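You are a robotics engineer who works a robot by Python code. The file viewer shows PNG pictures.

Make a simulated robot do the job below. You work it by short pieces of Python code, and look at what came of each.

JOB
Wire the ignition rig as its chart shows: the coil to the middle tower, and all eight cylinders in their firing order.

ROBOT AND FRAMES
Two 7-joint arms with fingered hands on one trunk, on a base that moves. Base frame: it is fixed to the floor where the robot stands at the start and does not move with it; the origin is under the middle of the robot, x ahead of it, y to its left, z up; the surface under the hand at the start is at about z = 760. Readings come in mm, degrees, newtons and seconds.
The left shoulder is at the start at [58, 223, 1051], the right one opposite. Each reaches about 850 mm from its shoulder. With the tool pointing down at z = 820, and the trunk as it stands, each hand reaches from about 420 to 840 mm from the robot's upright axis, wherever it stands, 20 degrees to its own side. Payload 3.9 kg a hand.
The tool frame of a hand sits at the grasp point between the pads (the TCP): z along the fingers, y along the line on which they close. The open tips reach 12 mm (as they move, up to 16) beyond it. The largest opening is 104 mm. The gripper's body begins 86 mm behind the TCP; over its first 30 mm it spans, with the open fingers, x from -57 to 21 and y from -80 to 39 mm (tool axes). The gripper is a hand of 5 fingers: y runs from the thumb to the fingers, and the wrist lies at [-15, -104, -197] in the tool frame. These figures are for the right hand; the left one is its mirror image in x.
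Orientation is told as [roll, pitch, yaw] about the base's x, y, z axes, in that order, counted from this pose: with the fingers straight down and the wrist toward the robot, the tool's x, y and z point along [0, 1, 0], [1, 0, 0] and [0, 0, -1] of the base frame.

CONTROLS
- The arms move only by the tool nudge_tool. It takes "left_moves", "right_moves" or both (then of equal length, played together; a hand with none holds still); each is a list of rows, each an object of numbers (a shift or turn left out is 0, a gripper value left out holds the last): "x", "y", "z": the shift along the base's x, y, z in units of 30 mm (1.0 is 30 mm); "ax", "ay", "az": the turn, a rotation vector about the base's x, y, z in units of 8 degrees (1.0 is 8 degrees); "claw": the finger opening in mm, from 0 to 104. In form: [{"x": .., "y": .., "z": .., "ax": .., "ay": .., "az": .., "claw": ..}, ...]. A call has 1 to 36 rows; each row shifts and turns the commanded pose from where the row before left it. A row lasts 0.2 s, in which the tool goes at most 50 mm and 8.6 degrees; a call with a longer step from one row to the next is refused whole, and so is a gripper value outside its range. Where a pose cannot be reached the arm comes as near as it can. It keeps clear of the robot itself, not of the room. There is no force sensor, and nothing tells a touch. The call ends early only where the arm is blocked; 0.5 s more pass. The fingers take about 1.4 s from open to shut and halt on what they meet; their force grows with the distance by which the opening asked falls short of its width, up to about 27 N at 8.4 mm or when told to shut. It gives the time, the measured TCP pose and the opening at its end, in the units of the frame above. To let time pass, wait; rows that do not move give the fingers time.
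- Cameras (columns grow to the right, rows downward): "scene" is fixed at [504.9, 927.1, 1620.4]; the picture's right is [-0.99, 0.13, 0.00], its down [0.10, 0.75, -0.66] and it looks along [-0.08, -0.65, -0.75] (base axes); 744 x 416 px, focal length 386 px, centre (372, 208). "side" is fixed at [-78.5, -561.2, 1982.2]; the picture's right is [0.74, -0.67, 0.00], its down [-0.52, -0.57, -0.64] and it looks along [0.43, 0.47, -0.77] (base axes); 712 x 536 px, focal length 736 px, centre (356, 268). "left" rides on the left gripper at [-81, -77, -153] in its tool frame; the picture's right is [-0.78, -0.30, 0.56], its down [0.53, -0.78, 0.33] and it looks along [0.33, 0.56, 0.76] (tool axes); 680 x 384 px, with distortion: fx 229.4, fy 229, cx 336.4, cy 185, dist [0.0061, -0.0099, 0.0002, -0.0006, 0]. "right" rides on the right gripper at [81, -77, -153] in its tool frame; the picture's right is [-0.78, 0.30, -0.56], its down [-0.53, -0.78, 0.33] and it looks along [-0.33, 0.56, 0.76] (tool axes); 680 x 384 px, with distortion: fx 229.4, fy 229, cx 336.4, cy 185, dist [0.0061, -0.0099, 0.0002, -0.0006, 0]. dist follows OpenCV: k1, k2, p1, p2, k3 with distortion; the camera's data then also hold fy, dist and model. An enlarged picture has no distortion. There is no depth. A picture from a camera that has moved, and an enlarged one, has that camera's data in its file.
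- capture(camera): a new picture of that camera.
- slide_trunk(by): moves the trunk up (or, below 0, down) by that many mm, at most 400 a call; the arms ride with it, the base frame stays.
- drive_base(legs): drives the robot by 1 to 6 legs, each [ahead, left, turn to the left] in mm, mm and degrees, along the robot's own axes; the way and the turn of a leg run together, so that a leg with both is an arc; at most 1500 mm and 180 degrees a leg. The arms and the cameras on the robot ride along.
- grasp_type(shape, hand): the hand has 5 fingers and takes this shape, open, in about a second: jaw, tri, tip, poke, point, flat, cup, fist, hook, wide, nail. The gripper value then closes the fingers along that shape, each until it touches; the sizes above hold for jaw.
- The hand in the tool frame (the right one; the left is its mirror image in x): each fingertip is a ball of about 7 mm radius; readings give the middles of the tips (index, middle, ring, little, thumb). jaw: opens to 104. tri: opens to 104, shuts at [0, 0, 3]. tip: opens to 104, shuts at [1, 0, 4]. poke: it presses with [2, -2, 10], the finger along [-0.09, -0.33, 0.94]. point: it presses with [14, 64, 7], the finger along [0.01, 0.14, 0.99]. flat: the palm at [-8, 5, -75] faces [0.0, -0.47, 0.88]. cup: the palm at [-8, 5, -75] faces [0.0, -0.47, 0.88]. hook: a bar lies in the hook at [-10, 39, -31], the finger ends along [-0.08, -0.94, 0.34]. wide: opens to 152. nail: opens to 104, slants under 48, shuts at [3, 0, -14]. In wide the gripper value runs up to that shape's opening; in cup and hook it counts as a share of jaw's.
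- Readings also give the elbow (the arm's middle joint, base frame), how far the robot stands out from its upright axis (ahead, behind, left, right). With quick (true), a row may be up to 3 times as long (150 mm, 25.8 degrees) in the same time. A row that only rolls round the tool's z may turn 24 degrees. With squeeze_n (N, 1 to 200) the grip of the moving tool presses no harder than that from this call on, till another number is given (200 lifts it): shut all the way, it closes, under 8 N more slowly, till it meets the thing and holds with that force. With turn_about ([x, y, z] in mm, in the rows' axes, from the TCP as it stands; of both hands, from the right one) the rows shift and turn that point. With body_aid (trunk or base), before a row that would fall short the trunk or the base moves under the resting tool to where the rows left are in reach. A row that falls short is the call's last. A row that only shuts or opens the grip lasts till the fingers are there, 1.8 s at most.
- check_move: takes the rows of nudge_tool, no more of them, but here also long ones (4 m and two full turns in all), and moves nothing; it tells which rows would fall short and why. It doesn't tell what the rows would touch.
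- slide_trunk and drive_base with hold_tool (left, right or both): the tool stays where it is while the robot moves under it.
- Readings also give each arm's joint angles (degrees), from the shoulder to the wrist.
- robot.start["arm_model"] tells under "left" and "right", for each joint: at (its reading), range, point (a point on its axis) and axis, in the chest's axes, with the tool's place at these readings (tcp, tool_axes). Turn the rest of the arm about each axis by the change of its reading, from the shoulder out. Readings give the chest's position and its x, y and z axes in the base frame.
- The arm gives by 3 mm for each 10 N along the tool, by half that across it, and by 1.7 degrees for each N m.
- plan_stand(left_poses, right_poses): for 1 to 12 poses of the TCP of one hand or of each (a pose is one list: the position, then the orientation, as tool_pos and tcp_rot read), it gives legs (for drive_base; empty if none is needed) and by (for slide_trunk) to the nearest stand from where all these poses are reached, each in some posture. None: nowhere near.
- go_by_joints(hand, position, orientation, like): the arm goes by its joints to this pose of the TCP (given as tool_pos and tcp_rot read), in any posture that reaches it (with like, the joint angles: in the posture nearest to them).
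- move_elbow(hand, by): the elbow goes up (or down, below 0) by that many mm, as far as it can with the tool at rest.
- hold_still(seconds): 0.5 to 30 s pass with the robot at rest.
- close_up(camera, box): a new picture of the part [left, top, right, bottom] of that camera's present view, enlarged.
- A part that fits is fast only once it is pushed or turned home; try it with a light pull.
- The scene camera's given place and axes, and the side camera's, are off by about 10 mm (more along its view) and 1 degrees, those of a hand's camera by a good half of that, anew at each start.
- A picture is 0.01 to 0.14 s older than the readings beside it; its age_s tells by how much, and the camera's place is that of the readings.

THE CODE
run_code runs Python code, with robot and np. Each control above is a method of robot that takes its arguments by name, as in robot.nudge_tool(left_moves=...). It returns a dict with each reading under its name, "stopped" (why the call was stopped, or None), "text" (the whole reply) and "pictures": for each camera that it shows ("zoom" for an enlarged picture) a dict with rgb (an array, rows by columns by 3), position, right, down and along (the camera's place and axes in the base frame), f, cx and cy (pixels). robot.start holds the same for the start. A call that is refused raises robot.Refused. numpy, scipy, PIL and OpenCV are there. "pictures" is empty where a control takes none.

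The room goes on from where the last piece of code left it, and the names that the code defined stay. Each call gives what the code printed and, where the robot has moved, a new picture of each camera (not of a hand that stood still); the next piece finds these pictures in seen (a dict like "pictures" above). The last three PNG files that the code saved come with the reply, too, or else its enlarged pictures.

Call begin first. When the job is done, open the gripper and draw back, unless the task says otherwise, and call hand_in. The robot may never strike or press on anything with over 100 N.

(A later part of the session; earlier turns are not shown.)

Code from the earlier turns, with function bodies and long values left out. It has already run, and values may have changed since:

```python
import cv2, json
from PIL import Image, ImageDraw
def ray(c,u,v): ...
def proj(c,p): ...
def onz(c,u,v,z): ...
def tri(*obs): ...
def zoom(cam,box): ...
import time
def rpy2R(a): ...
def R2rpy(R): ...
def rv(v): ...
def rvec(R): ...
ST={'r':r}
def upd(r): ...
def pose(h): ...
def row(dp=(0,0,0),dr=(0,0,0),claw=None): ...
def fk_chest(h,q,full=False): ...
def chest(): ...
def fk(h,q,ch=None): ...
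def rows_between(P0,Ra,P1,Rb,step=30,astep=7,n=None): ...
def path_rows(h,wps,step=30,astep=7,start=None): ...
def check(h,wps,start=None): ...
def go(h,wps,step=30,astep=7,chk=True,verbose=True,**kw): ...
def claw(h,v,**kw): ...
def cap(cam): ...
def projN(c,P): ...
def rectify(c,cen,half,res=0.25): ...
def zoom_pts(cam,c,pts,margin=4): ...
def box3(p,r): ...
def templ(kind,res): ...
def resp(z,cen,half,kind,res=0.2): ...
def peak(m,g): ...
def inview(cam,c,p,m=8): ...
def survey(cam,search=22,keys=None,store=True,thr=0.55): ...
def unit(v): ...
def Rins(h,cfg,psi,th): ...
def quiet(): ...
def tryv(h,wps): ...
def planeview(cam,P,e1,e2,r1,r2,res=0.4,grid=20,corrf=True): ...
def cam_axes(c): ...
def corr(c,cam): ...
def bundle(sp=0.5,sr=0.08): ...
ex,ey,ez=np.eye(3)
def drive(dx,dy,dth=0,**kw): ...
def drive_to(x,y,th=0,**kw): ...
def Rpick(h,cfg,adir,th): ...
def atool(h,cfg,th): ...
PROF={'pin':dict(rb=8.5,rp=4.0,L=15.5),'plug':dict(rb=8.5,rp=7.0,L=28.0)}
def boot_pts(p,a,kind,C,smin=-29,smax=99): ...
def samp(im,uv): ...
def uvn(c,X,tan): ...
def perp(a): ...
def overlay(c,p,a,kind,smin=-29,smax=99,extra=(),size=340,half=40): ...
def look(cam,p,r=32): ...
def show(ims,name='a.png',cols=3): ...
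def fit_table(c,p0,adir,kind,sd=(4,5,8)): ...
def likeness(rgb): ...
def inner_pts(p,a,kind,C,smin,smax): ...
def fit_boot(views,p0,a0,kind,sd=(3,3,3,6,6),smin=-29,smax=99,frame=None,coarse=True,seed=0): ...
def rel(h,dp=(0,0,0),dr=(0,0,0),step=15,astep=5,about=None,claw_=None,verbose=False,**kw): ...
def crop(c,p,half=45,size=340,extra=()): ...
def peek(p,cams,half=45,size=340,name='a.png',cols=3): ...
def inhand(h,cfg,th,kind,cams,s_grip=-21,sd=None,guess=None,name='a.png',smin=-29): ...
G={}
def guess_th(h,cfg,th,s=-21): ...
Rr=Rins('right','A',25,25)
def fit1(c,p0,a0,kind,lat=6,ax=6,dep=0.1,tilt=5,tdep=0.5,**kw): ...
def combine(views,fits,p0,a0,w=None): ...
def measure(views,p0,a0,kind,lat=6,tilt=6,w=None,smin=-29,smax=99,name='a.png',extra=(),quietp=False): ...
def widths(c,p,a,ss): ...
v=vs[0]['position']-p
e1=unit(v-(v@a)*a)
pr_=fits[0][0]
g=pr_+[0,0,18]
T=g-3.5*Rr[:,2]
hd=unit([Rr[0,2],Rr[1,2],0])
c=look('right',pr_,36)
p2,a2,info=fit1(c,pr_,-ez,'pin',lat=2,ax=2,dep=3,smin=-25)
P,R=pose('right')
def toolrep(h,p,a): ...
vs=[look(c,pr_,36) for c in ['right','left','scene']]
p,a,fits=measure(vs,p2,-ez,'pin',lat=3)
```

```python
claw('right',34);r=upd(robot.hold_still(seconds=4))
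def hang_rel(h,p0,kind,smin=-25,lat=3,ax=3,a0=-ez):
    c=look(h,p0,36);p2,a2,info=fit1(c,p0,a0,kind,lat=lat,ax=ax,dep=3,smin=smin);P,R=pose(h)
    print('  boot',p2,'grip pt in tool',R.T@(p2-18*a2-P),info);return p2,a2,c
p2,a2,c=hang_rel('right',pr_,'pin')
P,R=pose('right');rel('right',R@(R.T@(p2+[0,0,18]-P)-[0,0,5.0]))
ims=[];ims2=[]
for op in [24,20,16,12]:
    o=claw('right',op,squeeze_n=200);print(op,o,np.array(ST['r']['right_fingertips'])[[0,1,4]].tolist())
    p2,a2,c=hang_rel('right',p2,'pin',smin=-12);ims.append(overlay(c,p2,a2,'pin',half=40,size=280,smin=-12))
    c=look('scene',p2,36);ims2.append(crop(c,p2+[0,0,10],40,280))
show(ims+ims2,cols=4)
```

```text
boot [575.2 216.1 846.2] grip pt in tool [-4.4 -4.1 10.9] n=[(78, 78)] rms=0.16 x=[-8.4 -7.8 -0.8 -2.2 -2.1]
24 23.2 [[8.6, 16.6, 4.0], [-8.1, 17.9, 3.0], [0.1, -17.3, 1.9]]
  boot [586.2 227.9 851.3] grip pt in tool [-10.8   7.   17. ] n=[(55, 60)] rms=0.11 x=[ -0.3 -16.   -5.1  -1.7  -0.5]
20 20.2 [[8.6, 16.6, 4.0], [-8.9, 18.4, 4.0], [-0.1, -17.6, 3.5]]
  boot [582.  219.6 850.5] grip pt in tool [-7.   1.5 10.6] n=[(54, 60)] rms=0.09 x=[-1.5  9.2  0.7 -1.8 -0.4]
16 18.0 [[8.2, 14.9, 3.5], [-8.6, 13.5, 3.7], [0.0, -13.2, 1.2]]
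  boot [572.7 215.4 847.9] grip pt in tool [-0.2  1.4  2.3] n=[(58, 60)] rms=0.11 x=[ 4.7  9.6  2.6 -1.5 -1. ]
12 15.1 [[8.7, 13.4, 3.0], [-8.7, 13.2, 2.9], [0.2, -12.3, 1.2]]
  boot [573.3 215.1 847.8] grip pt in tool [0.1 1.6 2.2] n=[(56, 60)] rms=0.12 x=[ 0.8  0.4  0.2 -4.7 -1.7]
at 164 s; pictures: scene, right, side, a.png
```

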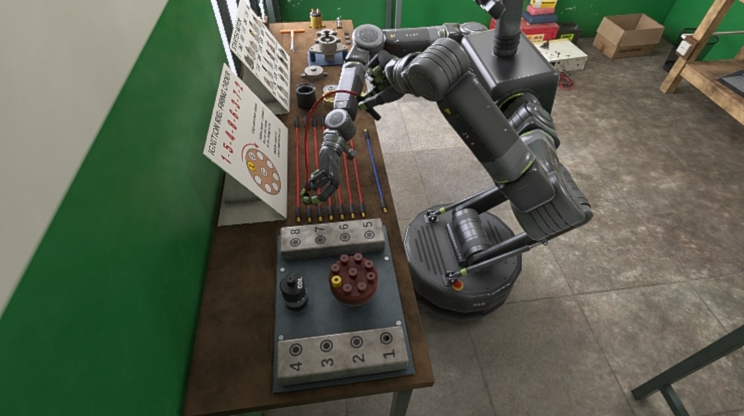

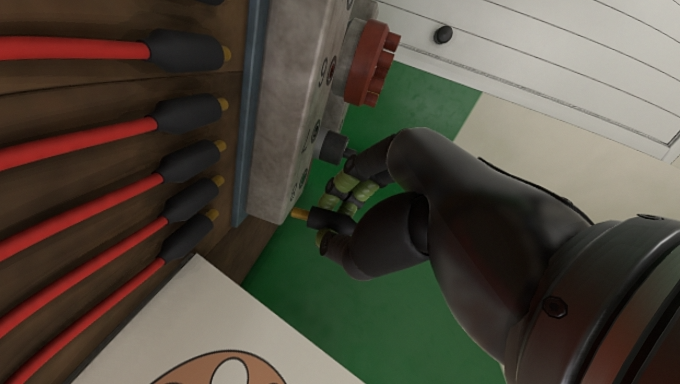

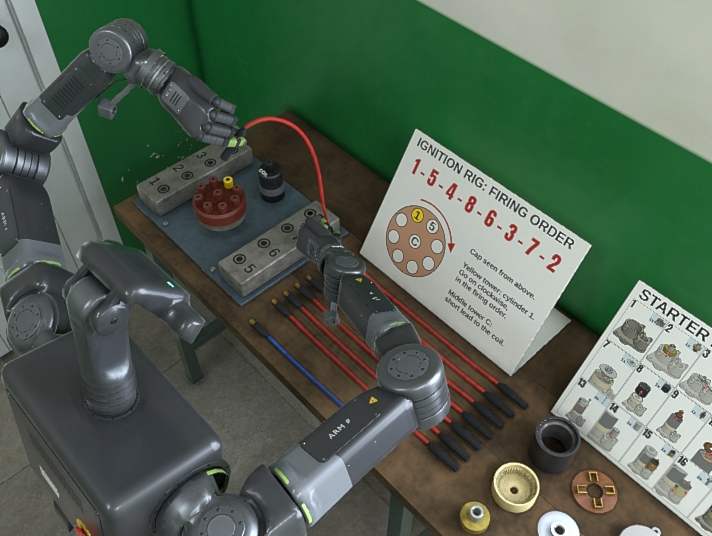

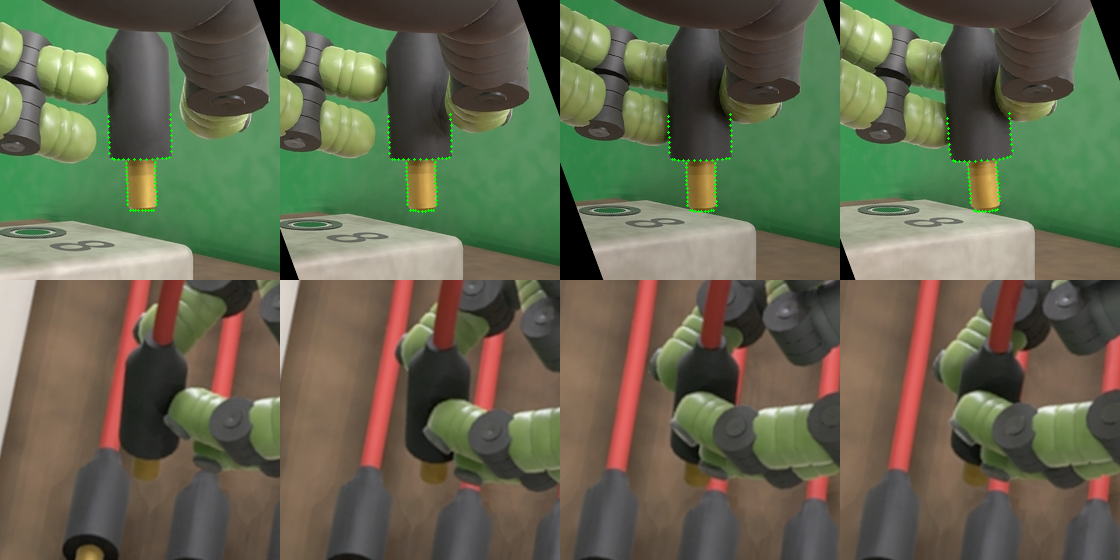

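```python
def held(h,kind,cams=None,name='a.png',smin=-14,**kw):
    P,R=pose(h);pt,at=G[h];p0=P+R@pt;a0=R@at
    cams=cams or [h];vs=[look(c,p0,36) for c in cams];vs=[v for v in vs if v is not None]
    if len(vs)==1:
        p,a,info=fit1(vs[0],p0,a0,kind,lat=3,ax=3,dep=3,tilt=6,tdep=4,smin=smin);print('  ',info)
        if name: show([overlay(vs[0],p,a,kind,half=40,size=300,smin=smin)],name)
    else: p,a,_=measure(vs,p0,a0,kind,lat=3,smin=smin,name=name,**kw)
    toolrep(h,p,a);return p,a
P,R=pose('right');G['right']=(R.T@(p2-P),R.T@a2)
held('right','pin',['right','scene']);upd(robot.hold_still(seconds=5));held('right','pin',['right','scene'])
for op in [9,0]:
    print(claw('right',op));upd(robot.hold_still(seconds=3));held('right','pin',['right','scene'])
print(ST['r']['right_opening'],ST['r']['right_fingertips'])
```

```text
boot [572.9 214.7 847.9] axis% [  8.7  -2.5 -99.6] miss [0.0, 0.0] ang [-0.0, -0.0] ['n=[(55, 60)] rms=0.11', 'n=[(34, 48)] rms=0.24']
right in tool: shoulder [16.   0.3 10.3] th 28.9 ay -3.5 grip s -17.2 axis pt [0.9 1.3 2. ]
boot [574.5 215.  847.6] axis% [ 15.5   6.7 -98.6] miss [0.2, 0.2] ang [0.0, 0.0] ['n=[(55, 60)] rms=0.14', 'n=[(34, 48)] rms=0.23']
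right in tool: shoulder [15.5 -0.1 11.8] th 34.7 ay -0.4 grip s -17.5 axis pt [ 1.2 -0.   1.8]
12.1
boot [574.9 215.2 847.6] axis% [ 18.8   3.9 -98.1] miss [0.1, 0.1] ang [0.0, 0.0] ['n=[(57, 60)] rms=0.14', 'n=[(38, 50)] rms=0.22']
right in tool: shoulder [15.3 -0.1 12.2] th 35.8 ay -2.7 grip s -17.5 axis pt [1.1 0.7 2. ]
9.7
boot [575.8 215.8 848. ] axis% [ 23.7  -2.4 -97.1] miss [0.0, 0.0] ang [0.0, 0.0] ['n=[(57, 58)] rms=0.13', 'n=[(37, 50)] rms=0.28']
right in tool: shoulder [14.5  0.  13.1] th 36.9 ay -7.1 grip s -17.2 axis pt [0.9 2.2 2.8]
8.7 [[8.5, 13.8, 4.0], [-9.3, 11.9, 3.8], [-25.6, -3.8, -66.2], [-37.2, -4.9, -72.0], [0.0, -12.1, 2.9]]
at 178 s; pictures: scene, right, side, a.png
```

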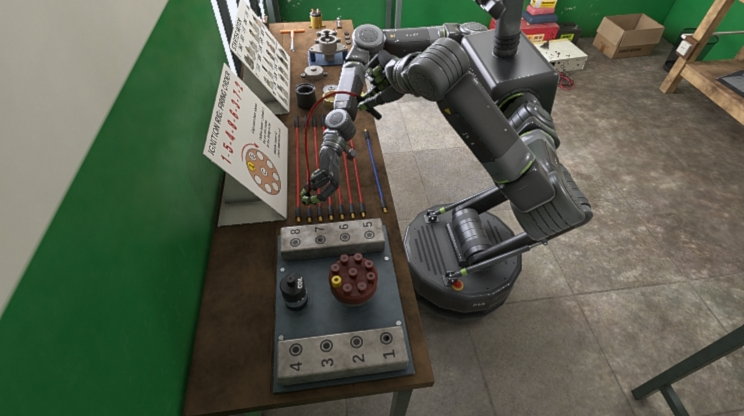

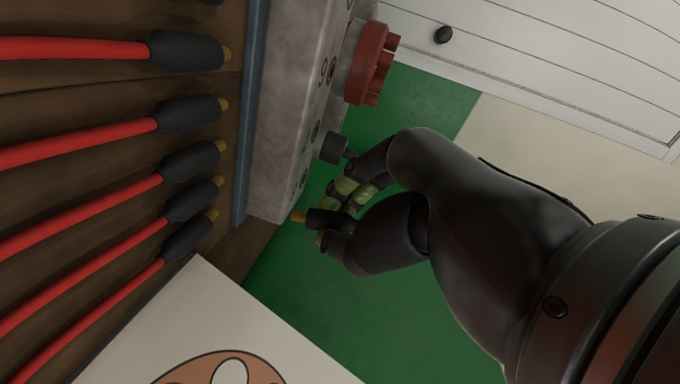

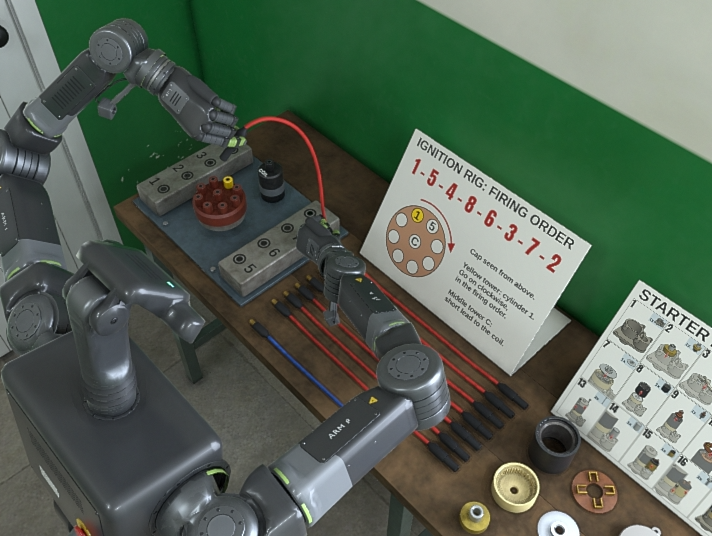

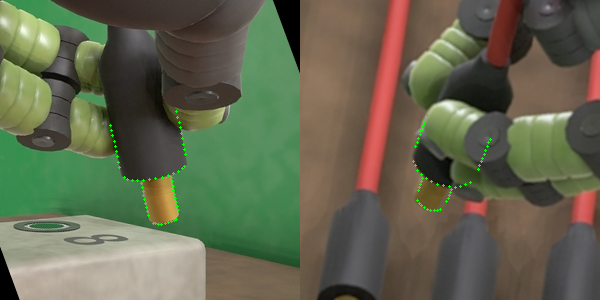

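```python
claw('right',22);claw('right',36)
rel('right',-50*hd+[0,0,0],step=12)
r=upd(robot.grasp_type(shape='tip',hand='right'));claw('right',36)
Rr=Rins('right','A',25,35)
P,R=pose('right');rel('right',[0,0,0],rvec(Rr@R.T))
t0=time.time();upd(robot.hold_still(seconds=20));print('wall',time.time()-t0)
p0=np.array([570,215,846.])
for i in range(2):
    vs=[look(c,p0,40) for c in ['right','left','scene']]
    p0,a,fits=measure(vs,p0,-ez,'pin',lat=8);upd(robot.hold_still(seconds=0.5))
held('left','plug',name='b.png')
```

```text
wall 24.551137447357178
boot [574.9 227.  841.6] axis% [  2.9   4.  -99.9] miss [4.6, 4.5, 3.6] ang [0.1, -0.2, 0.3] ['n=[(76, 78)] rms=0.15', 'n=[(61, 66)] rms=0.18', 'n=[(68, 68)] rms=0.23']
boot [571.4 221.1 838.5] axis% [  2.6   2.3 -99.9] miss [0.6, 1.1, 1.0] ang [0.0, -0.0, 0.0] ['n=[(70, 78)] rms=0.15', 'n=[(64, 66)] rms=0.15', 'n=[(68, 68)] rms=0.18']
   n=[(67, 71)] rms=0.17 x=[ 1.  -4.7 -2.7 -4.   1.8]
left in tool: shoulder [-21.    2.5   9.3] th -3.1 ay 4.8 grip s -20.8 axis pt [-0.3  0.7 10.4]
at 212 s; pictures: scene, right, side, a.png, b.png
```

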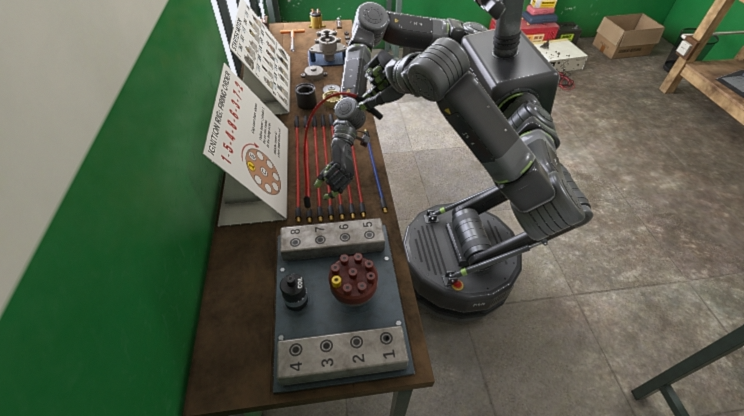

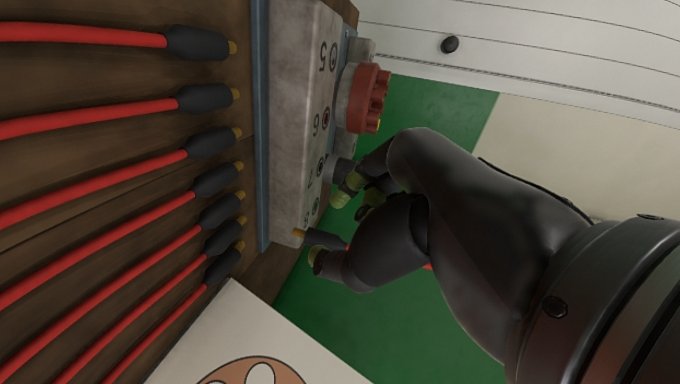

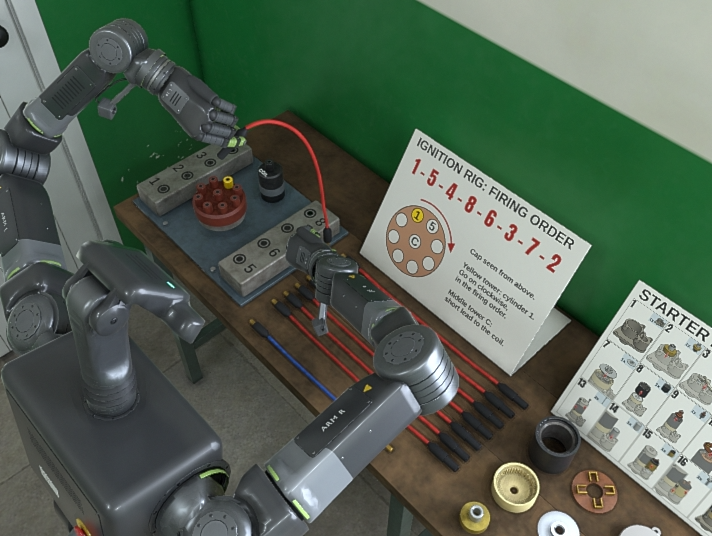

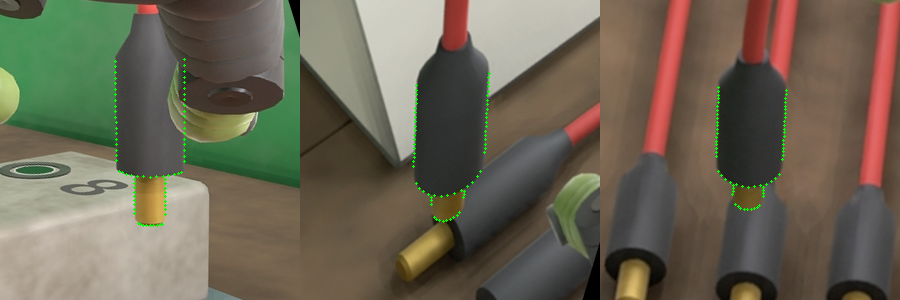

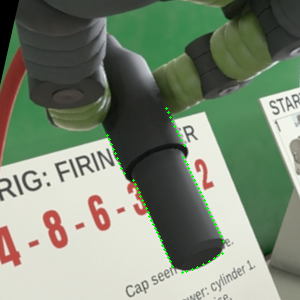

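```python
print(ST['r']['left_opening'],ST['r']['left_fingertips'])
g=np.array([572,221.5,839+19.]);T=g-3.0*Rr[:,2];P,R=pose('right')
rel('right',T-P,step=15,claw_=30)
for i in range(4):
    p2,a2,c=hang_rel('right',g-[0,0,19],'pin',lat=4,ax=3);print(ST['r']['time'])
    upd(robot.nudge_tool(right_moves=[row()]))
print(ST['r']['left_opening'])
held('left','plug',['left','scene','side'],name='b.png')
show([overlay(c,p2,a2,'pin',half=40,size=280,smin=-12)])
```

```text
13.4 [[-0.5, 11.9, 4.0], [7.4, -2.6, -59.5], [25.3, -4.3, -65.8], [36.7, -5.1, -70.7], [-1.1, -14.5, 2.3]]
  boot [571.7 222.2 838.3] grip pt in tool [2.  0.6 4.7] n=[(74, 74)] rms=0.11 x=[ 0.8  0.2  0.7 -0.2 -1.6]
213.0
  boot [570.9 221.7 838.2] grip pt in tool [2.5 0.7 4.1] n=[(74, 74)] rms=0.12 x=[ 1.   1.   0.8 -0.1 -1.4]
213.3
  boot [569.9 221.7 838.2] grip pt in tool [3.  0.8 3.4] n=[(74, 74)] rms=0.11 x=[ 1.6  1.7  0.8  0.2 -1.5]
213.6
  boot [570.2 221.  838.5] grip pt in tool [ 3.  -0.   2.9] n=[(74, 74)] rms=0.10 x=[ 0.9  2.5  0.5  0.5 -2.8]
214.6
13.0
boot [ 406.3  266.6 1162.7] axis% [-71.5  26.9 -64.6] miss [1.5, 1.5, 0.1] ang [-0.0, 0.0, 0.0] ['n=[(67, 71)] rms=0.19', 'n=[(62, 69)] rms=0.31', 'n=[(48, 69)] rms=0.22']
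left in tool: shoulder [-22.   -1.1   1. ] th -8.6 ay -0.6 grip s -22.2 axis pt [-0.1 -0.9  4.3]
at 215 s; pictures: scene, right, side, b.png, a.png
```

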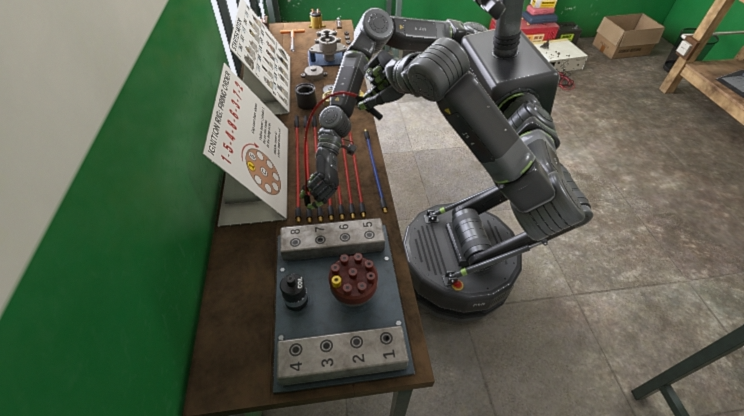

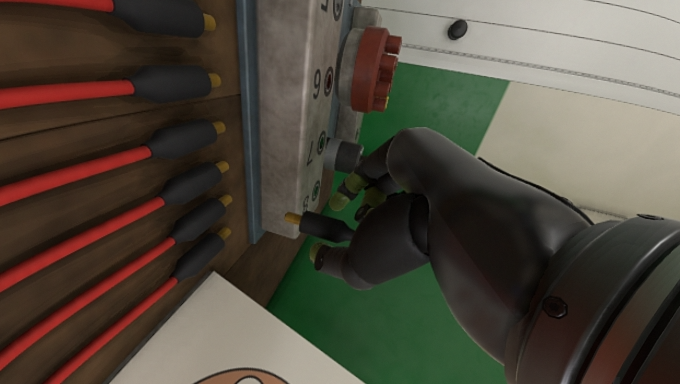

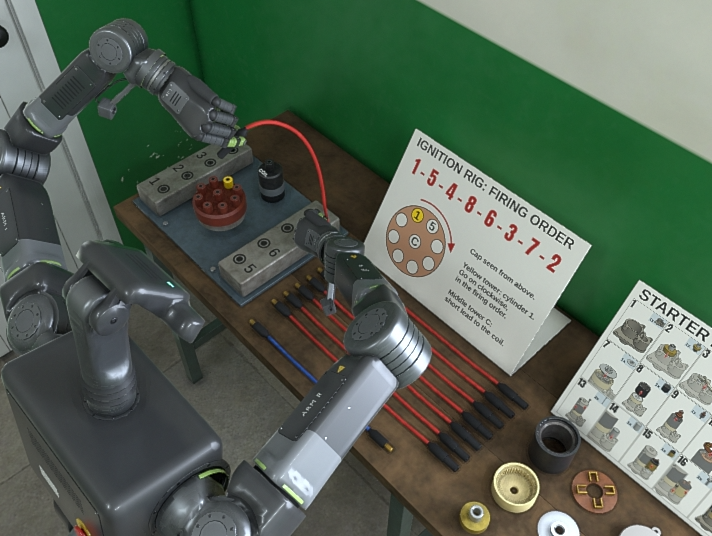

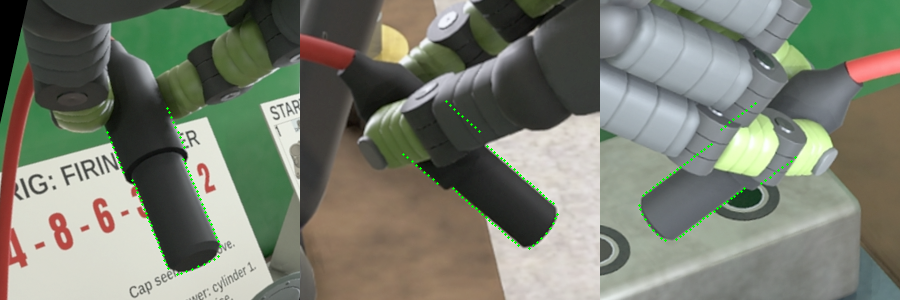

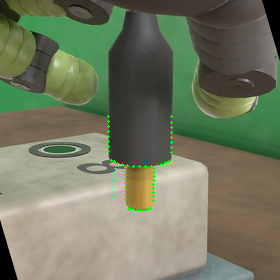

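```python
rel('right',-0.8*hd)
print(claw('right',12));print(claw('right',0))
G['right']=guess_th('right','A',35,-20)
held('right','pin',['right','scene','left'],smin=[-14,-29,-29]);upd(robot.hold_still(seconds=5));held('right','pin',['right','scene','left'],smin=[-14,-29,-29])
print(ST['r']['right_opening'],ST['r']['right_fingertips'])
```

```text
12.0
10.5
boot [566.2 219.8 840. ] axis% [  7.6   4.8 -99.6] miss [2.3, 3.6, 3.8] ang [1.7, 4.9, -4.2] ['n=[(60, 60)] rms=0.12', 'n=[(42, 70)] rms=0.26', 'n=[(20, 66)] rms=0.19']
right in tool: shoulder [18.4  1.1  9.4] th 39.8 ay 1.0 grip s -18.0 axis pt [ 4.6  0.8 -2. ]
boot [563.1 219.9 841.7] axis% [  3.7  -1.1 -99.9] miss [4.0, 4.7, 5.2] ang [0.5, 1.2, -0.9] ['n=[(55, 60)] rms=0.20', 'n=[(36, 68)] rms=0.24', 'n=[(25, 68)] rms=0.21']
right in tool: shoulder [18.6  2.4  6.3] th 36.3 ay -1.1 grip s -16.6 axis pt [ 5.3  2.8 -3.6]
10.4 [[2.2, 7.1, 3.1], [-7.9, -1.9, -57.5], [-25.2, -4.3, -65.0], [-37.0, -4.4, -69.6], [0.3, -9.3, 1.4]]
at 226 s; pictures: scene, right, side, a.png
```

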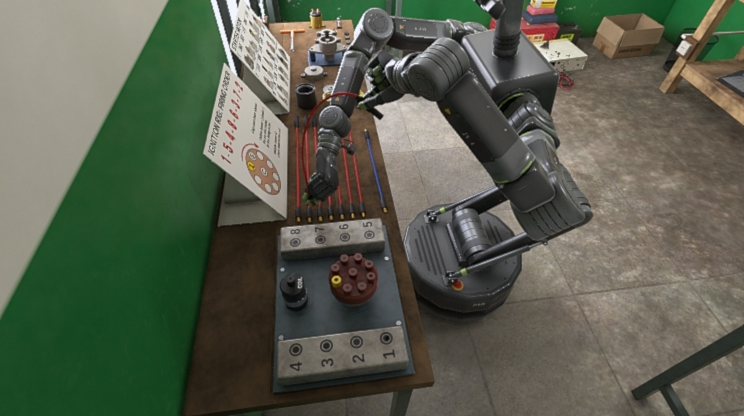

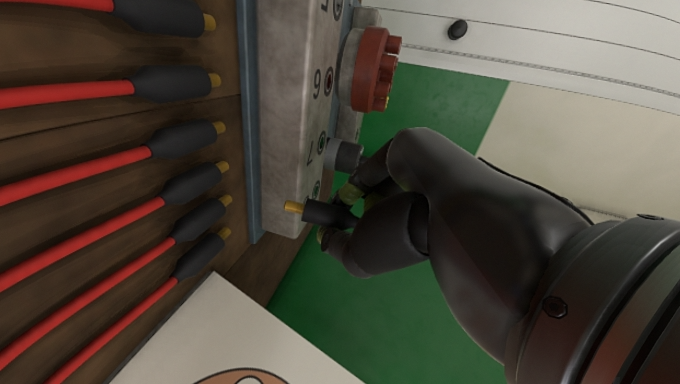

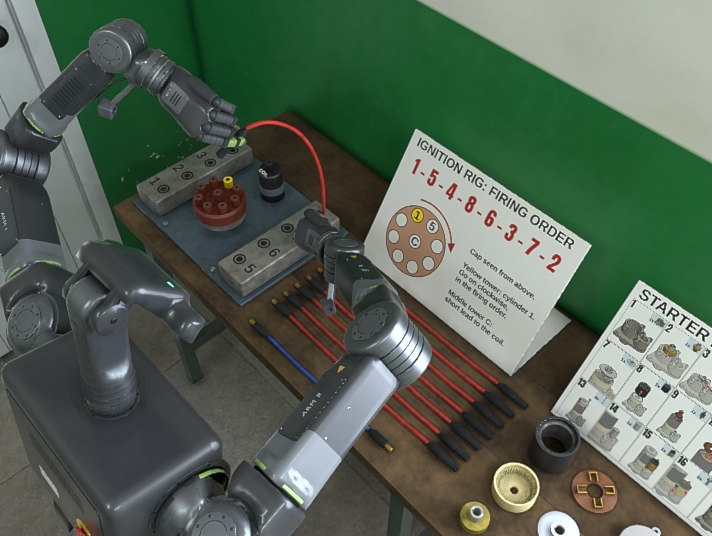

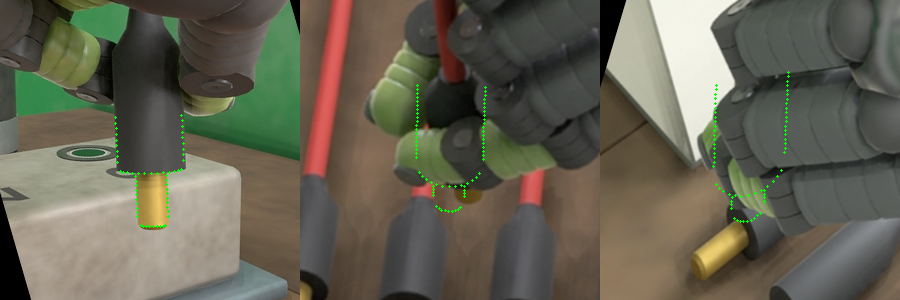

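```python
claw('right',24);upd(robot.hold_still(seconds=20))
p2=np.array([571,221.5,838.5])
def perp_off(h,p,a):
    P,R=pose(h);pt=R.T@(p-P);at=R.T@a;n=unit(np.array([0,0,1.])-at[2]*at);d=pt-[0,0,3.5]
    return float(d@n),float(pt[1]-(d@at)*at[1]),float(-d@at),R@n
for i in range(3):
    p2,a2,c=hang_rel('right',p2,'pin',lat=4,ax=3,smin=-14);print(np.round(perp_off('right',p2,a2)[:3],1))
    upd(robot.nudge_tool(right_moves=[row()]))
peek(p2+[0,0,15],['right','scene','side','left'],35,300,cols=4)
```

```text
boot [570.1 221.6 834. ] grip pt in tool [6.4 0.8 5.9] n=[(58, 58)] rms=0.12 x=[ 0.8  1.   4.5 -0.2 -1.5]
[ -1.9   0.7 -24.6]
  boot [570.2 221.7 833.9] grip pt in tool [6.4 0.8 6. ] n=[(58, 58)] rms=0.11 x=[ 0.1  0.4  0.1 -0.2 -1.7]
[ -1.8   0.7 -24.7]
  boot [570.2 221.8 833.9] grip pt in tool [6.3 0.9 6.1] n=[(58, 58)] rms=0.11 x=[ 0.1  0.5  0.  -0.2 -1.7]
[ -1.7   0.8 -24.7]
at 252 s; pictures: scene, right, side, a.png
```

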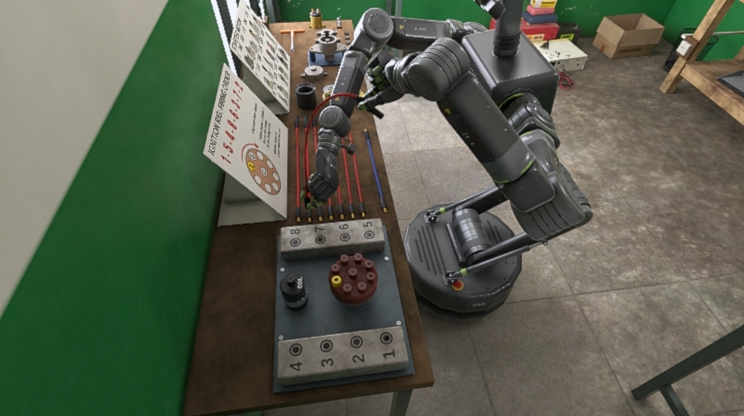

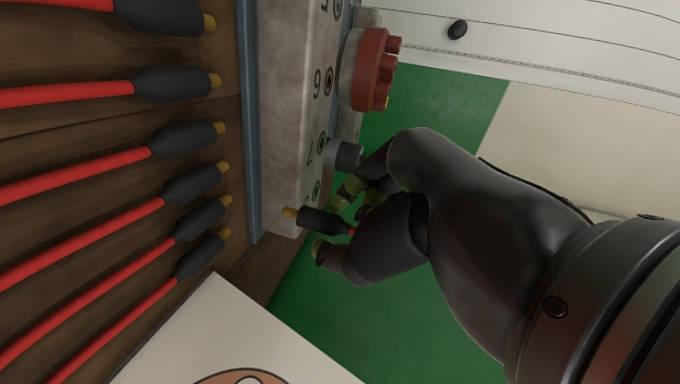

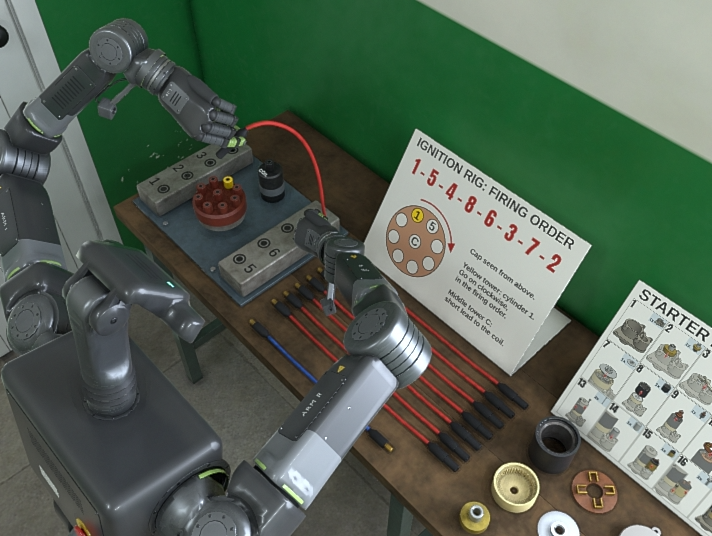

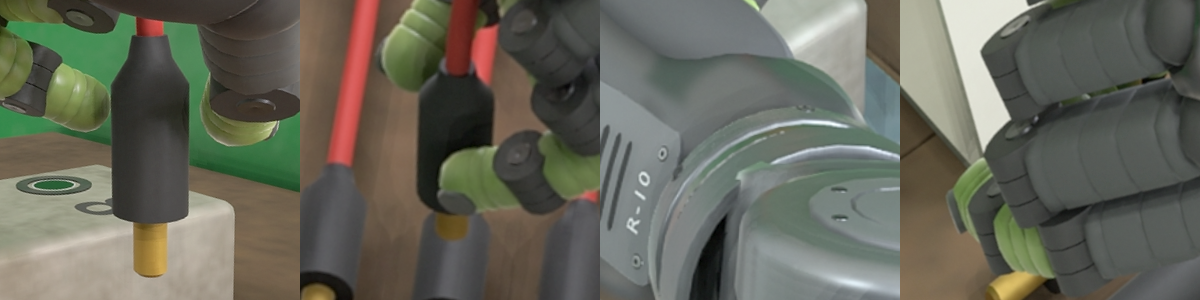

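```python
rel('right',-2.8*hd+[0,0,-3.5]+0.6*Rr[:,1]);upd(robot.hold_still(seconds=1))
ims=[]
for op in [None,20,16.5,13,9.5,0]:
    if op is not None: o=claw('right',op);print(op,o,np.array(ST['r']['right_fingertips'])[[0,4]].tolist())
    c=look('right',p2,36);p2,a2,info=fit1(c,p2,a2,'pin',lat=3,ax=2,dep=3,smin=-14);d=perp_off('right',p2,a2);print('   off',np.round(d[:3],1),info)
    ims.append(overlay(c,p2,a2,'pin',half=40,size=240,smin=-14))
    if abs(d[0])>4: break
show(ims,cols=6)
```

```text
off [  0.1   1.7 -21.5] n=[(58, 58)] rms=0.10 x=[ 1.2 -0.  -0.1  0.3 -0. ]
20 19.6 [[1.1, 13.5, 3.1], [0.2, -13.4, 2.2]]
   off [  0.2   1.9 -22.3] n=[(58, 58)] rms=0.11 x=[ 0.  -0.2  0.9 -1.8 -0.1]
16.5 17.8 [[1.1, 13.5, 3.1], [0.2, -13.4, 2.2]]
   off [  1.3   2.1 -22.3] n=[(58, 58)] rms=0.12 x=[-0.3 -1.1  0.  -0.4 -0.2]
13 15.0 [[1.7, 13.0, 2.6], [0.1, -12.4, 2.0]]
   off [  1.2   2.1 -22.6] n=[(58, 58)] rms=0.11 x=[-0.   0.2  0.3 -0.8  0.2]
9.5 14.2 [[0.7, 13.0, 4.0], [0.1, -12.4, 2.0]]
   off [  1.7   2.6 -22.6] n=[(58, 58)] rms=0.12 x=[ 0.2 -0.7 -0.   0.2  0. ]
0 12.0 [[2.9, 13.4, 3.7], [-0.8, -12.0, 2.3]]
   off [  1.   2. -22.] n=[(58, 58)] rms=0.13 x=[-0.5  1.1 -0.4 -4.5  0.9]
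at 258 s; pictures: scene, right, side, a.png
```

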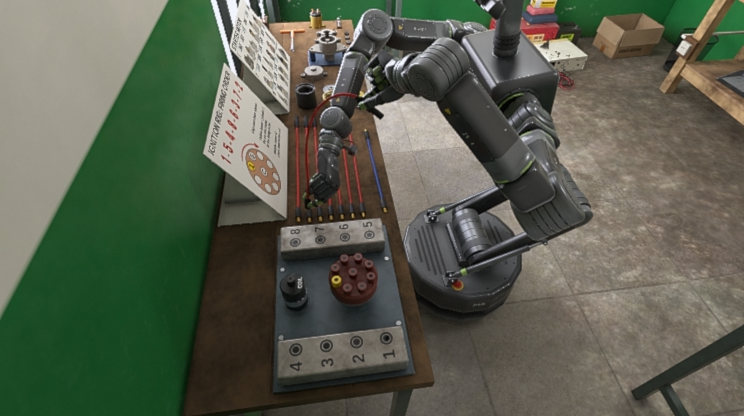

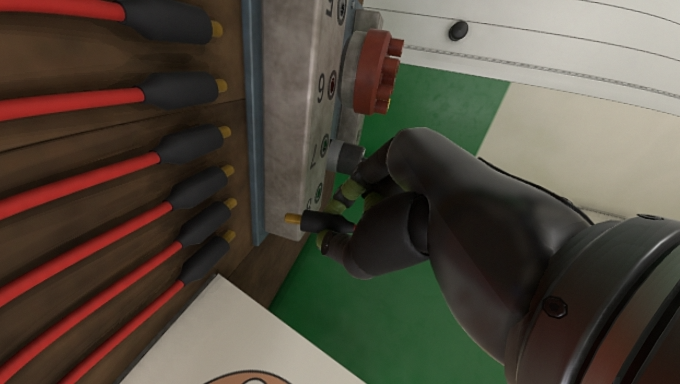

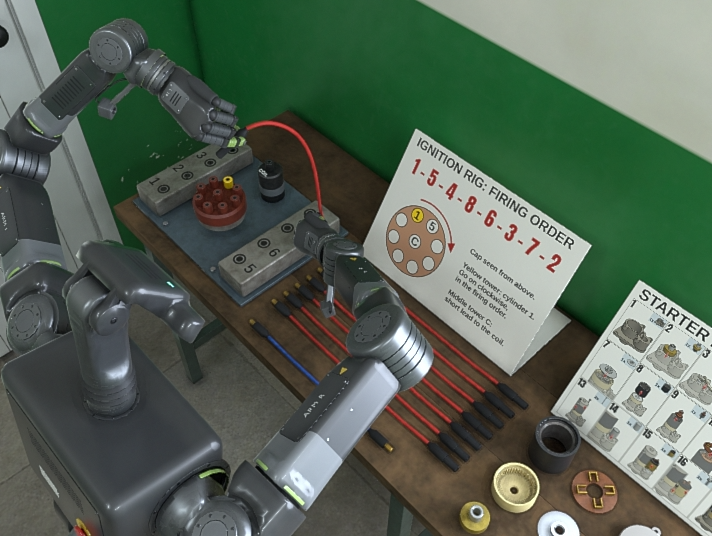

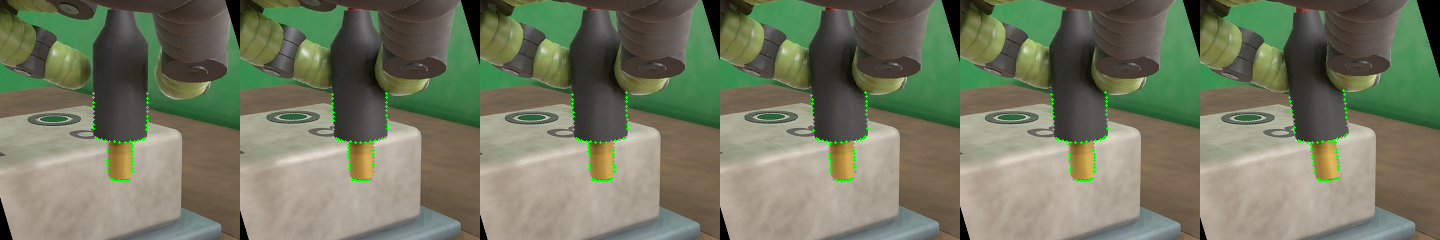

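```python
print(claw('right',9.5))
P,R=pose('right');G['right']=(R.T@(p2-P),R.T@a2)
def go2(wl,wr,step=15,astep=4,chk=True,**kw):
    (Pl,Rl_),(Pr,Rr_)=pose('left'),pose('right');L=[];Rw=[];Lc=[];Rc=[]
    for (p1,r1),(p2_,r2) in zip(wl,wr):
        p1=Pl if p1 is None else np.asarray(p1,float);r1=Rl_ if r1 is None else r1
        p2_=Pr if p2_ is None else np.asarray(p2_,float);r2=Rr_ if r2 is None else r2
        for st,ast,a_,b_ in[(step,astep,L,Rw),(150,40,Lc,Rc)]:
            n=max(len(rows_between(Pl,Rl_,p1,r1,st,ast)),len(rows_between(Pr,Rr_,p2_,r2,st,ast)))
            a_+=rows_between(Pl,Rl_,p1,r1,n=n);b_+=rows_between(Pr,Rr_,p2_,r2,n=n)
        Pl,Rl_,Pr,Rr_=p1,r1,p2_,r2
    if chk:
        t=robot.check_move(left_moves=Lc,right_moves=Rc)['text']
        if not t.startswith('every row'): print(t);raise RuntimeError('unreachable')
    for i in range(0,len(L),36):
        r=upd(robot.nudge_tool(left_moves=L[i:i+36],right_moves=Rw[i:i+36],**kw))
        if r.get('stopped'): raise RuntimeError('stopped '+r['text'][:400])
    for h in('left','right'): print(h,r[h+'_tool_pos'],r[h+'_tcp_rot'],'op',r[h+'_opening'],'q',r[h+'_joint angles'],'elb',r[h+'_elbow'])
go2([([440,290,1150],None),([450,320,1070],None)],[([530,190,920],None),([490,150,980],Rins('right','A',15,38))])
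drive_to(-40,345)
held('right','pin',['right','scene'],smin=[-14,-20])
```

```text
12.2
left [451.9, 320.3, 1070.1] [48.9, 0.0, -109.9] op 13.4 q [114.0, 78.4, -77.7, 98.3, 135.6, -70.9, -103.2] elb [96.1, 541.3, 1078.6]
right [488.5, 149.4, 979.0] [-51.8, -0.1, 104.6] op 11.6 q [135.2, 9.2, -120.0, 102.3, 49.4, -15.7, 17.7] elb [289.4, -253.6, 1237.5]
base [-38.8, 341.6, 1.0] L [447.9, 662.9, 1071.1] R [487.7, 495.5, 978.9] out [549.0, 423.0, 605.0, 321.0] t 265.2
boot [482.5 499.2 958. ] axis% [  0.9  38.1 -92.4] miss [2.1, 2.1] ang [0.0, 0.0] ['n=[(45, 54)] rms=0.26', 'n=[(18, 62)] rms=0.24']
right in tool: shoulder [18.9  4.9  9.8] th 45.0 ay 20.9 grip s -18.4 axis pt [ 6.8 -1.8 -2.3]
at 265 s; pictures: scene, right, left, side, a.png
```

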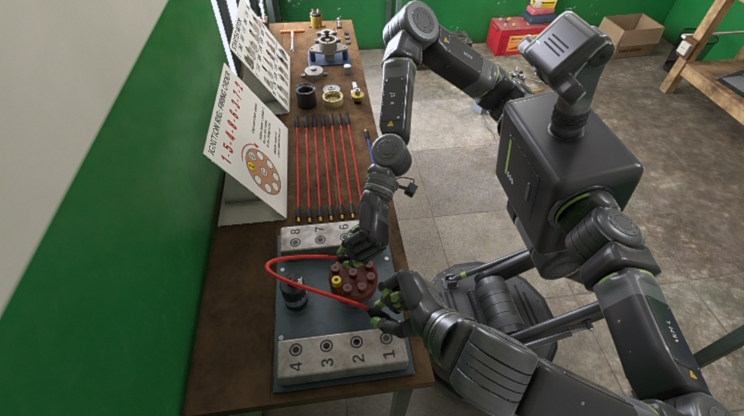

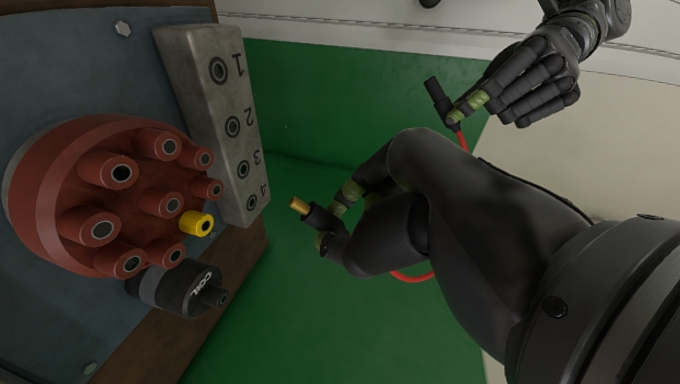

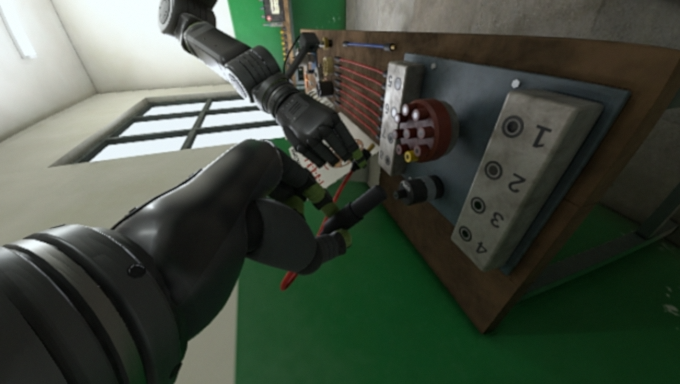

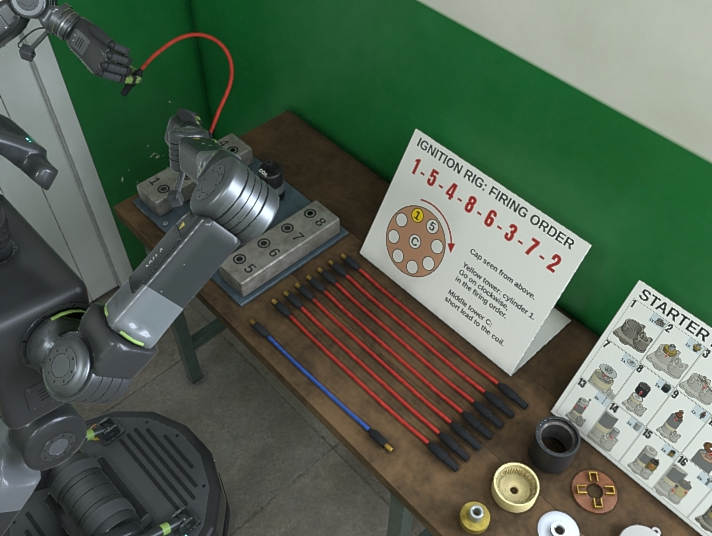

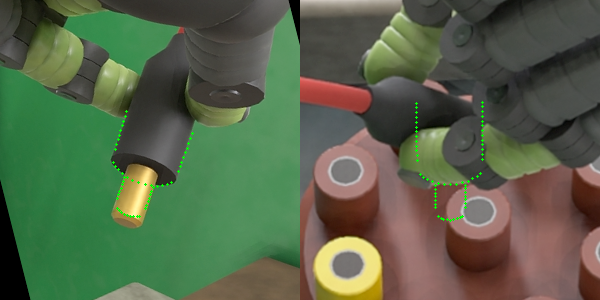

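```python
def held1(h,kind,th0=None,name='a.png',smin=-14,sd=(1.0,2,3,5,20),pr=True):
    P,R=pose(h);pt,at=G[h] if th0 is None else guess_th(h,'A',th0)
    p0=P+R@pt;a0=R@at;c=look(h,p0,38);u=unit(R[:,1]-(R[:,1]@a0)*a0);v=np.cross(a0,u)
    p,a,info=fit_boot([c],p0,a0,kind,sd=sd,frame=(u,v),smin=smin)
    if pr: print('  t',ST['r']['time'],'op',ST['r'][h+'_opening'],info.split(' x')[0],end=' ')
    toolrep(h,p,a);im=overlay(c,p,a,kind,half=42,size=300,smin=smin)
    if name: show([im],name)
    return p,a,im
ims=[held1('right','pin',-5)[2],held1('left','plug',-10)[2]]
upd(robot.hold_still(seconds=5))
ims+=[held1('right','pin')[2],held1('left','plug')[2]]
print(ST['r']['right_fingertips'],ST['r']['left_fingertips'])
show(ims,cols=4)
peek(pose('right')[0],['scene','left'],40,400,name='b.png')
```

```text
t 265.2 op 10.3 n=[(57, 57)] rms=0.08 right in tool: shoulder [21.2 -0.   3.7] th -4.4 ay -1.3 grip s -21.2 axis pt [0.1 0.4 5.3]
  t 265.2 op 13.4 n=[(69, 71)] rms=0.12 left in tool: shoulder [-23.6   1.    4.1] th -0.1 ay 6.2 grip s -23.6 axis pt [-0.2 -1.6  4.1]
  t 270.4 op 10.9 n=[(57, 57)] rms=0.10 right in tool: shoulder [20.  -0.1 -1.3] th -19.6 ay -1.6 grip s -20.4 axis pt [0.7 0.5 5.5]
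  t 270.4 op 12.9 n=[(70, 71)] rms=0.12 left in tool: shoulder [-23.3   0.7   3.9] th -0.7 ay 5.6 grip s -23.2 axis pt [-0.2 -1.5  4.2]
[[1.1, 14.1, 3.8], [-8.1, -2.7, -58.4], [-25.3, -4.7, -65.2], [-36.4, -6.1, -69.8], [-0.5, -13.7, 2.8]] [[-0.5, 11.9, 4.0], [7.4, -2.6, -59.5], [25.3, -4.3, -65.8], [36.7, -5.1, -70.7], [-2.3, -13.9, 3.3]]
at 270 s; pictures: scene, side, a.png, b.png
```

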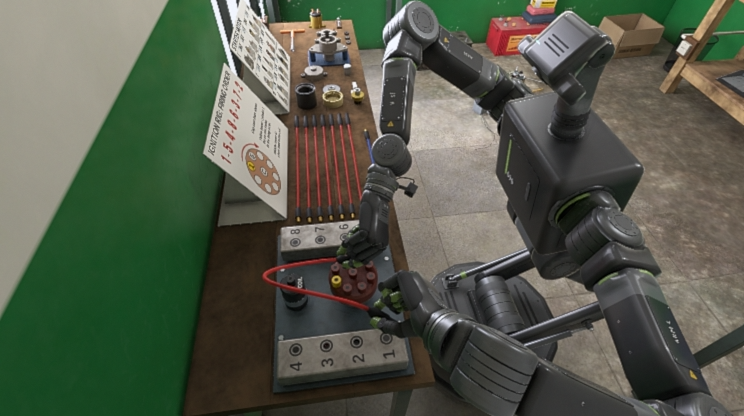

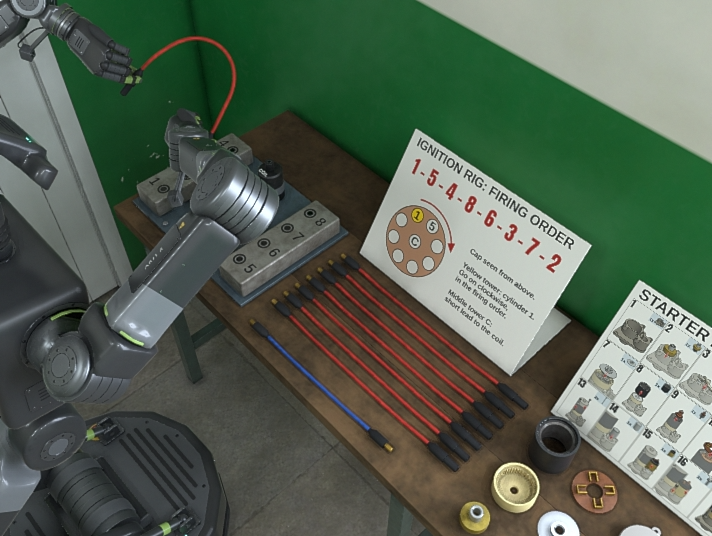

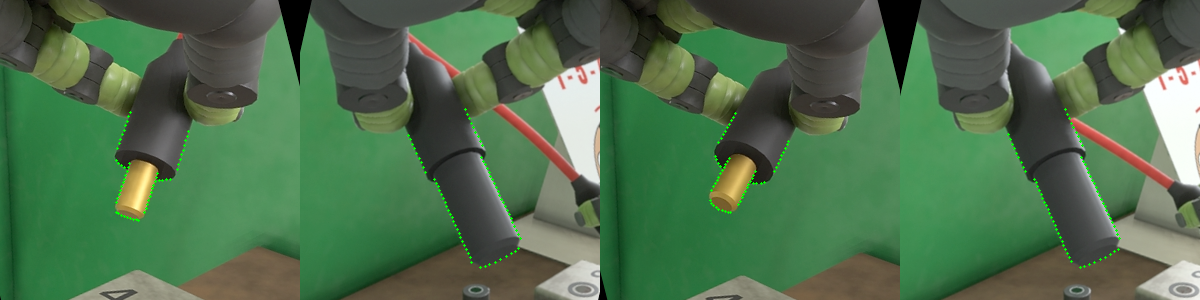

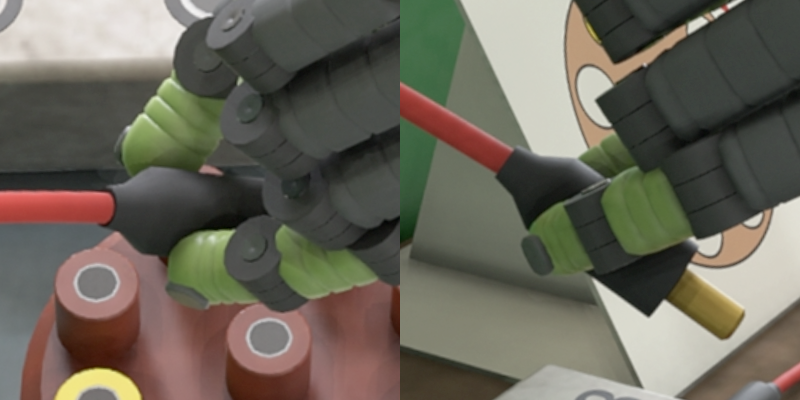

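```python
print(claw('right',0))
ims=[held1('right','pin')[2]]
for i in range(2):
    upd(robot.hold_still(seconds=3));ims+=[held1('right','pin')[2]]
print(ST['r']['right_fingertips'])
show(ims,cols=4)
```

```text
8.4
  t 271.3 op 8.4 n=[(57, 57)] rms=0.09 right in tool: shoulder [19.3 -0.7 -2. ] th -20.2 ay -4.6 grip s -20.0 axis pt [0.6 1.  4.9]
  t 274.3 op 8.5 n=[(57, 57)] rms=0.10 right in tool: shoulder [19.9  0.2 -2.3] th -20.3 ay -2.6 grip s -20.6 axis pt [0.6 1.1 4.9]
  t 277.3 op 8.5 n=[(57, 57)] rms=0.10 right in tool: shoulder [19.9  0.1 -2.3] th -20.6 ay -2.7 grip s -20.7 axis pt [0.6 1.1 4.9]
[[0.0, 13.5, 4.1], [-8.9, -1.9, -60.2], [-25.3, -4.7, -65.2], [-37.6, -4.4, -70.1], [-0.7, -11.5, 3.1]]
at 278 s; pictures: scene, side, a.png
```

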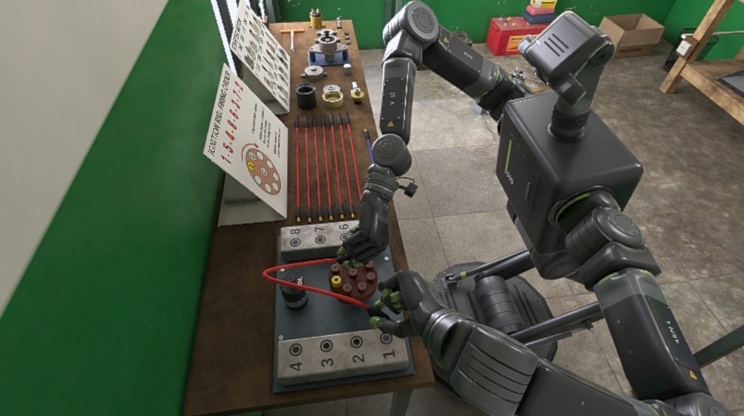

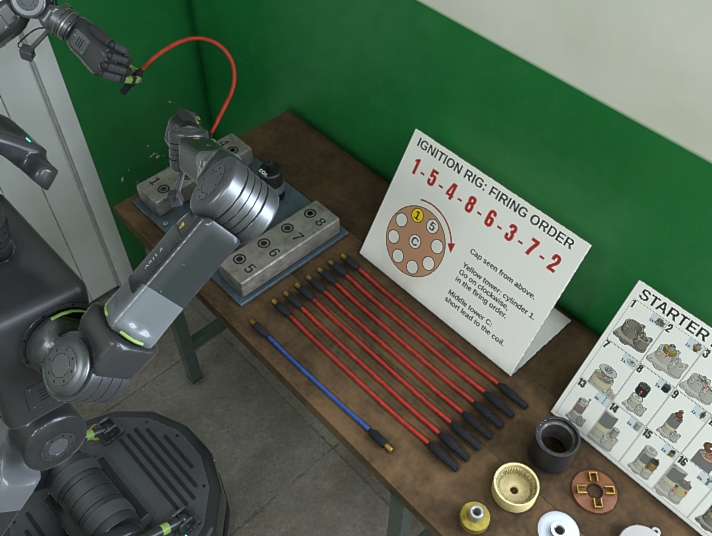

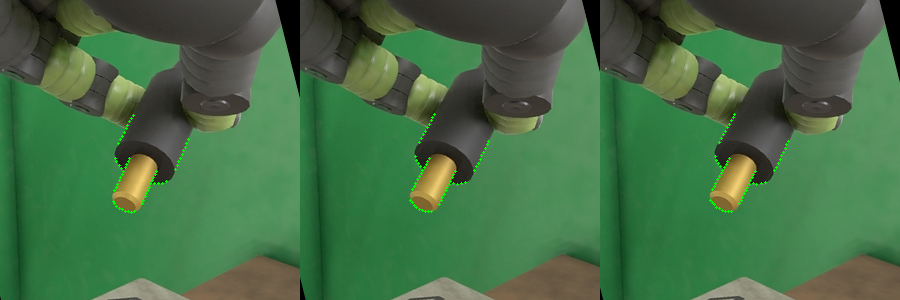

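```python
def th_of(h):
    at=G[h][1];return float(np.degrees(np.arctan2(at[2],abs(at[0]))))
def pivot(h,cfg,dth,sq=2.5):
    """turn the hand about the pinch axis under a light squeeze so that th grows by dth"""
    P,R=pose(h);sg=1 if (h=='right')==(cfg=='A') else -1
    Rn=rv(R[:,1]*sg*dth)@R;ok,t=check(h,[(P,Rn)])
    if not ok: print(t);raise RuntimeError('unreachable')
    print('soft',claw(h,0,squeeze_n=sq))
    rel(h,[0,0,0],R[:,1]*sg*dth,astep=7,about=R[:,2]*4)
    print('hard',claw(h,0,squeeze_n=200))
pivot('right','A',30)
ims=[held1('right','pin',0,sd=(1,2,3,5,25))[2]];show(ims)
```

```text
soft 10.2
hard 9.6
  t 280.9 op 9.6 n=[(55, 57)] rms=0.10 right in tool: shoulder [21.4  0.5 -1.5] th -22.4 ay -3.2 grip s -21.6 axis pt [1.4 1.8 6.7]
at 281 s; pictures: scene, right, side, a.png
```

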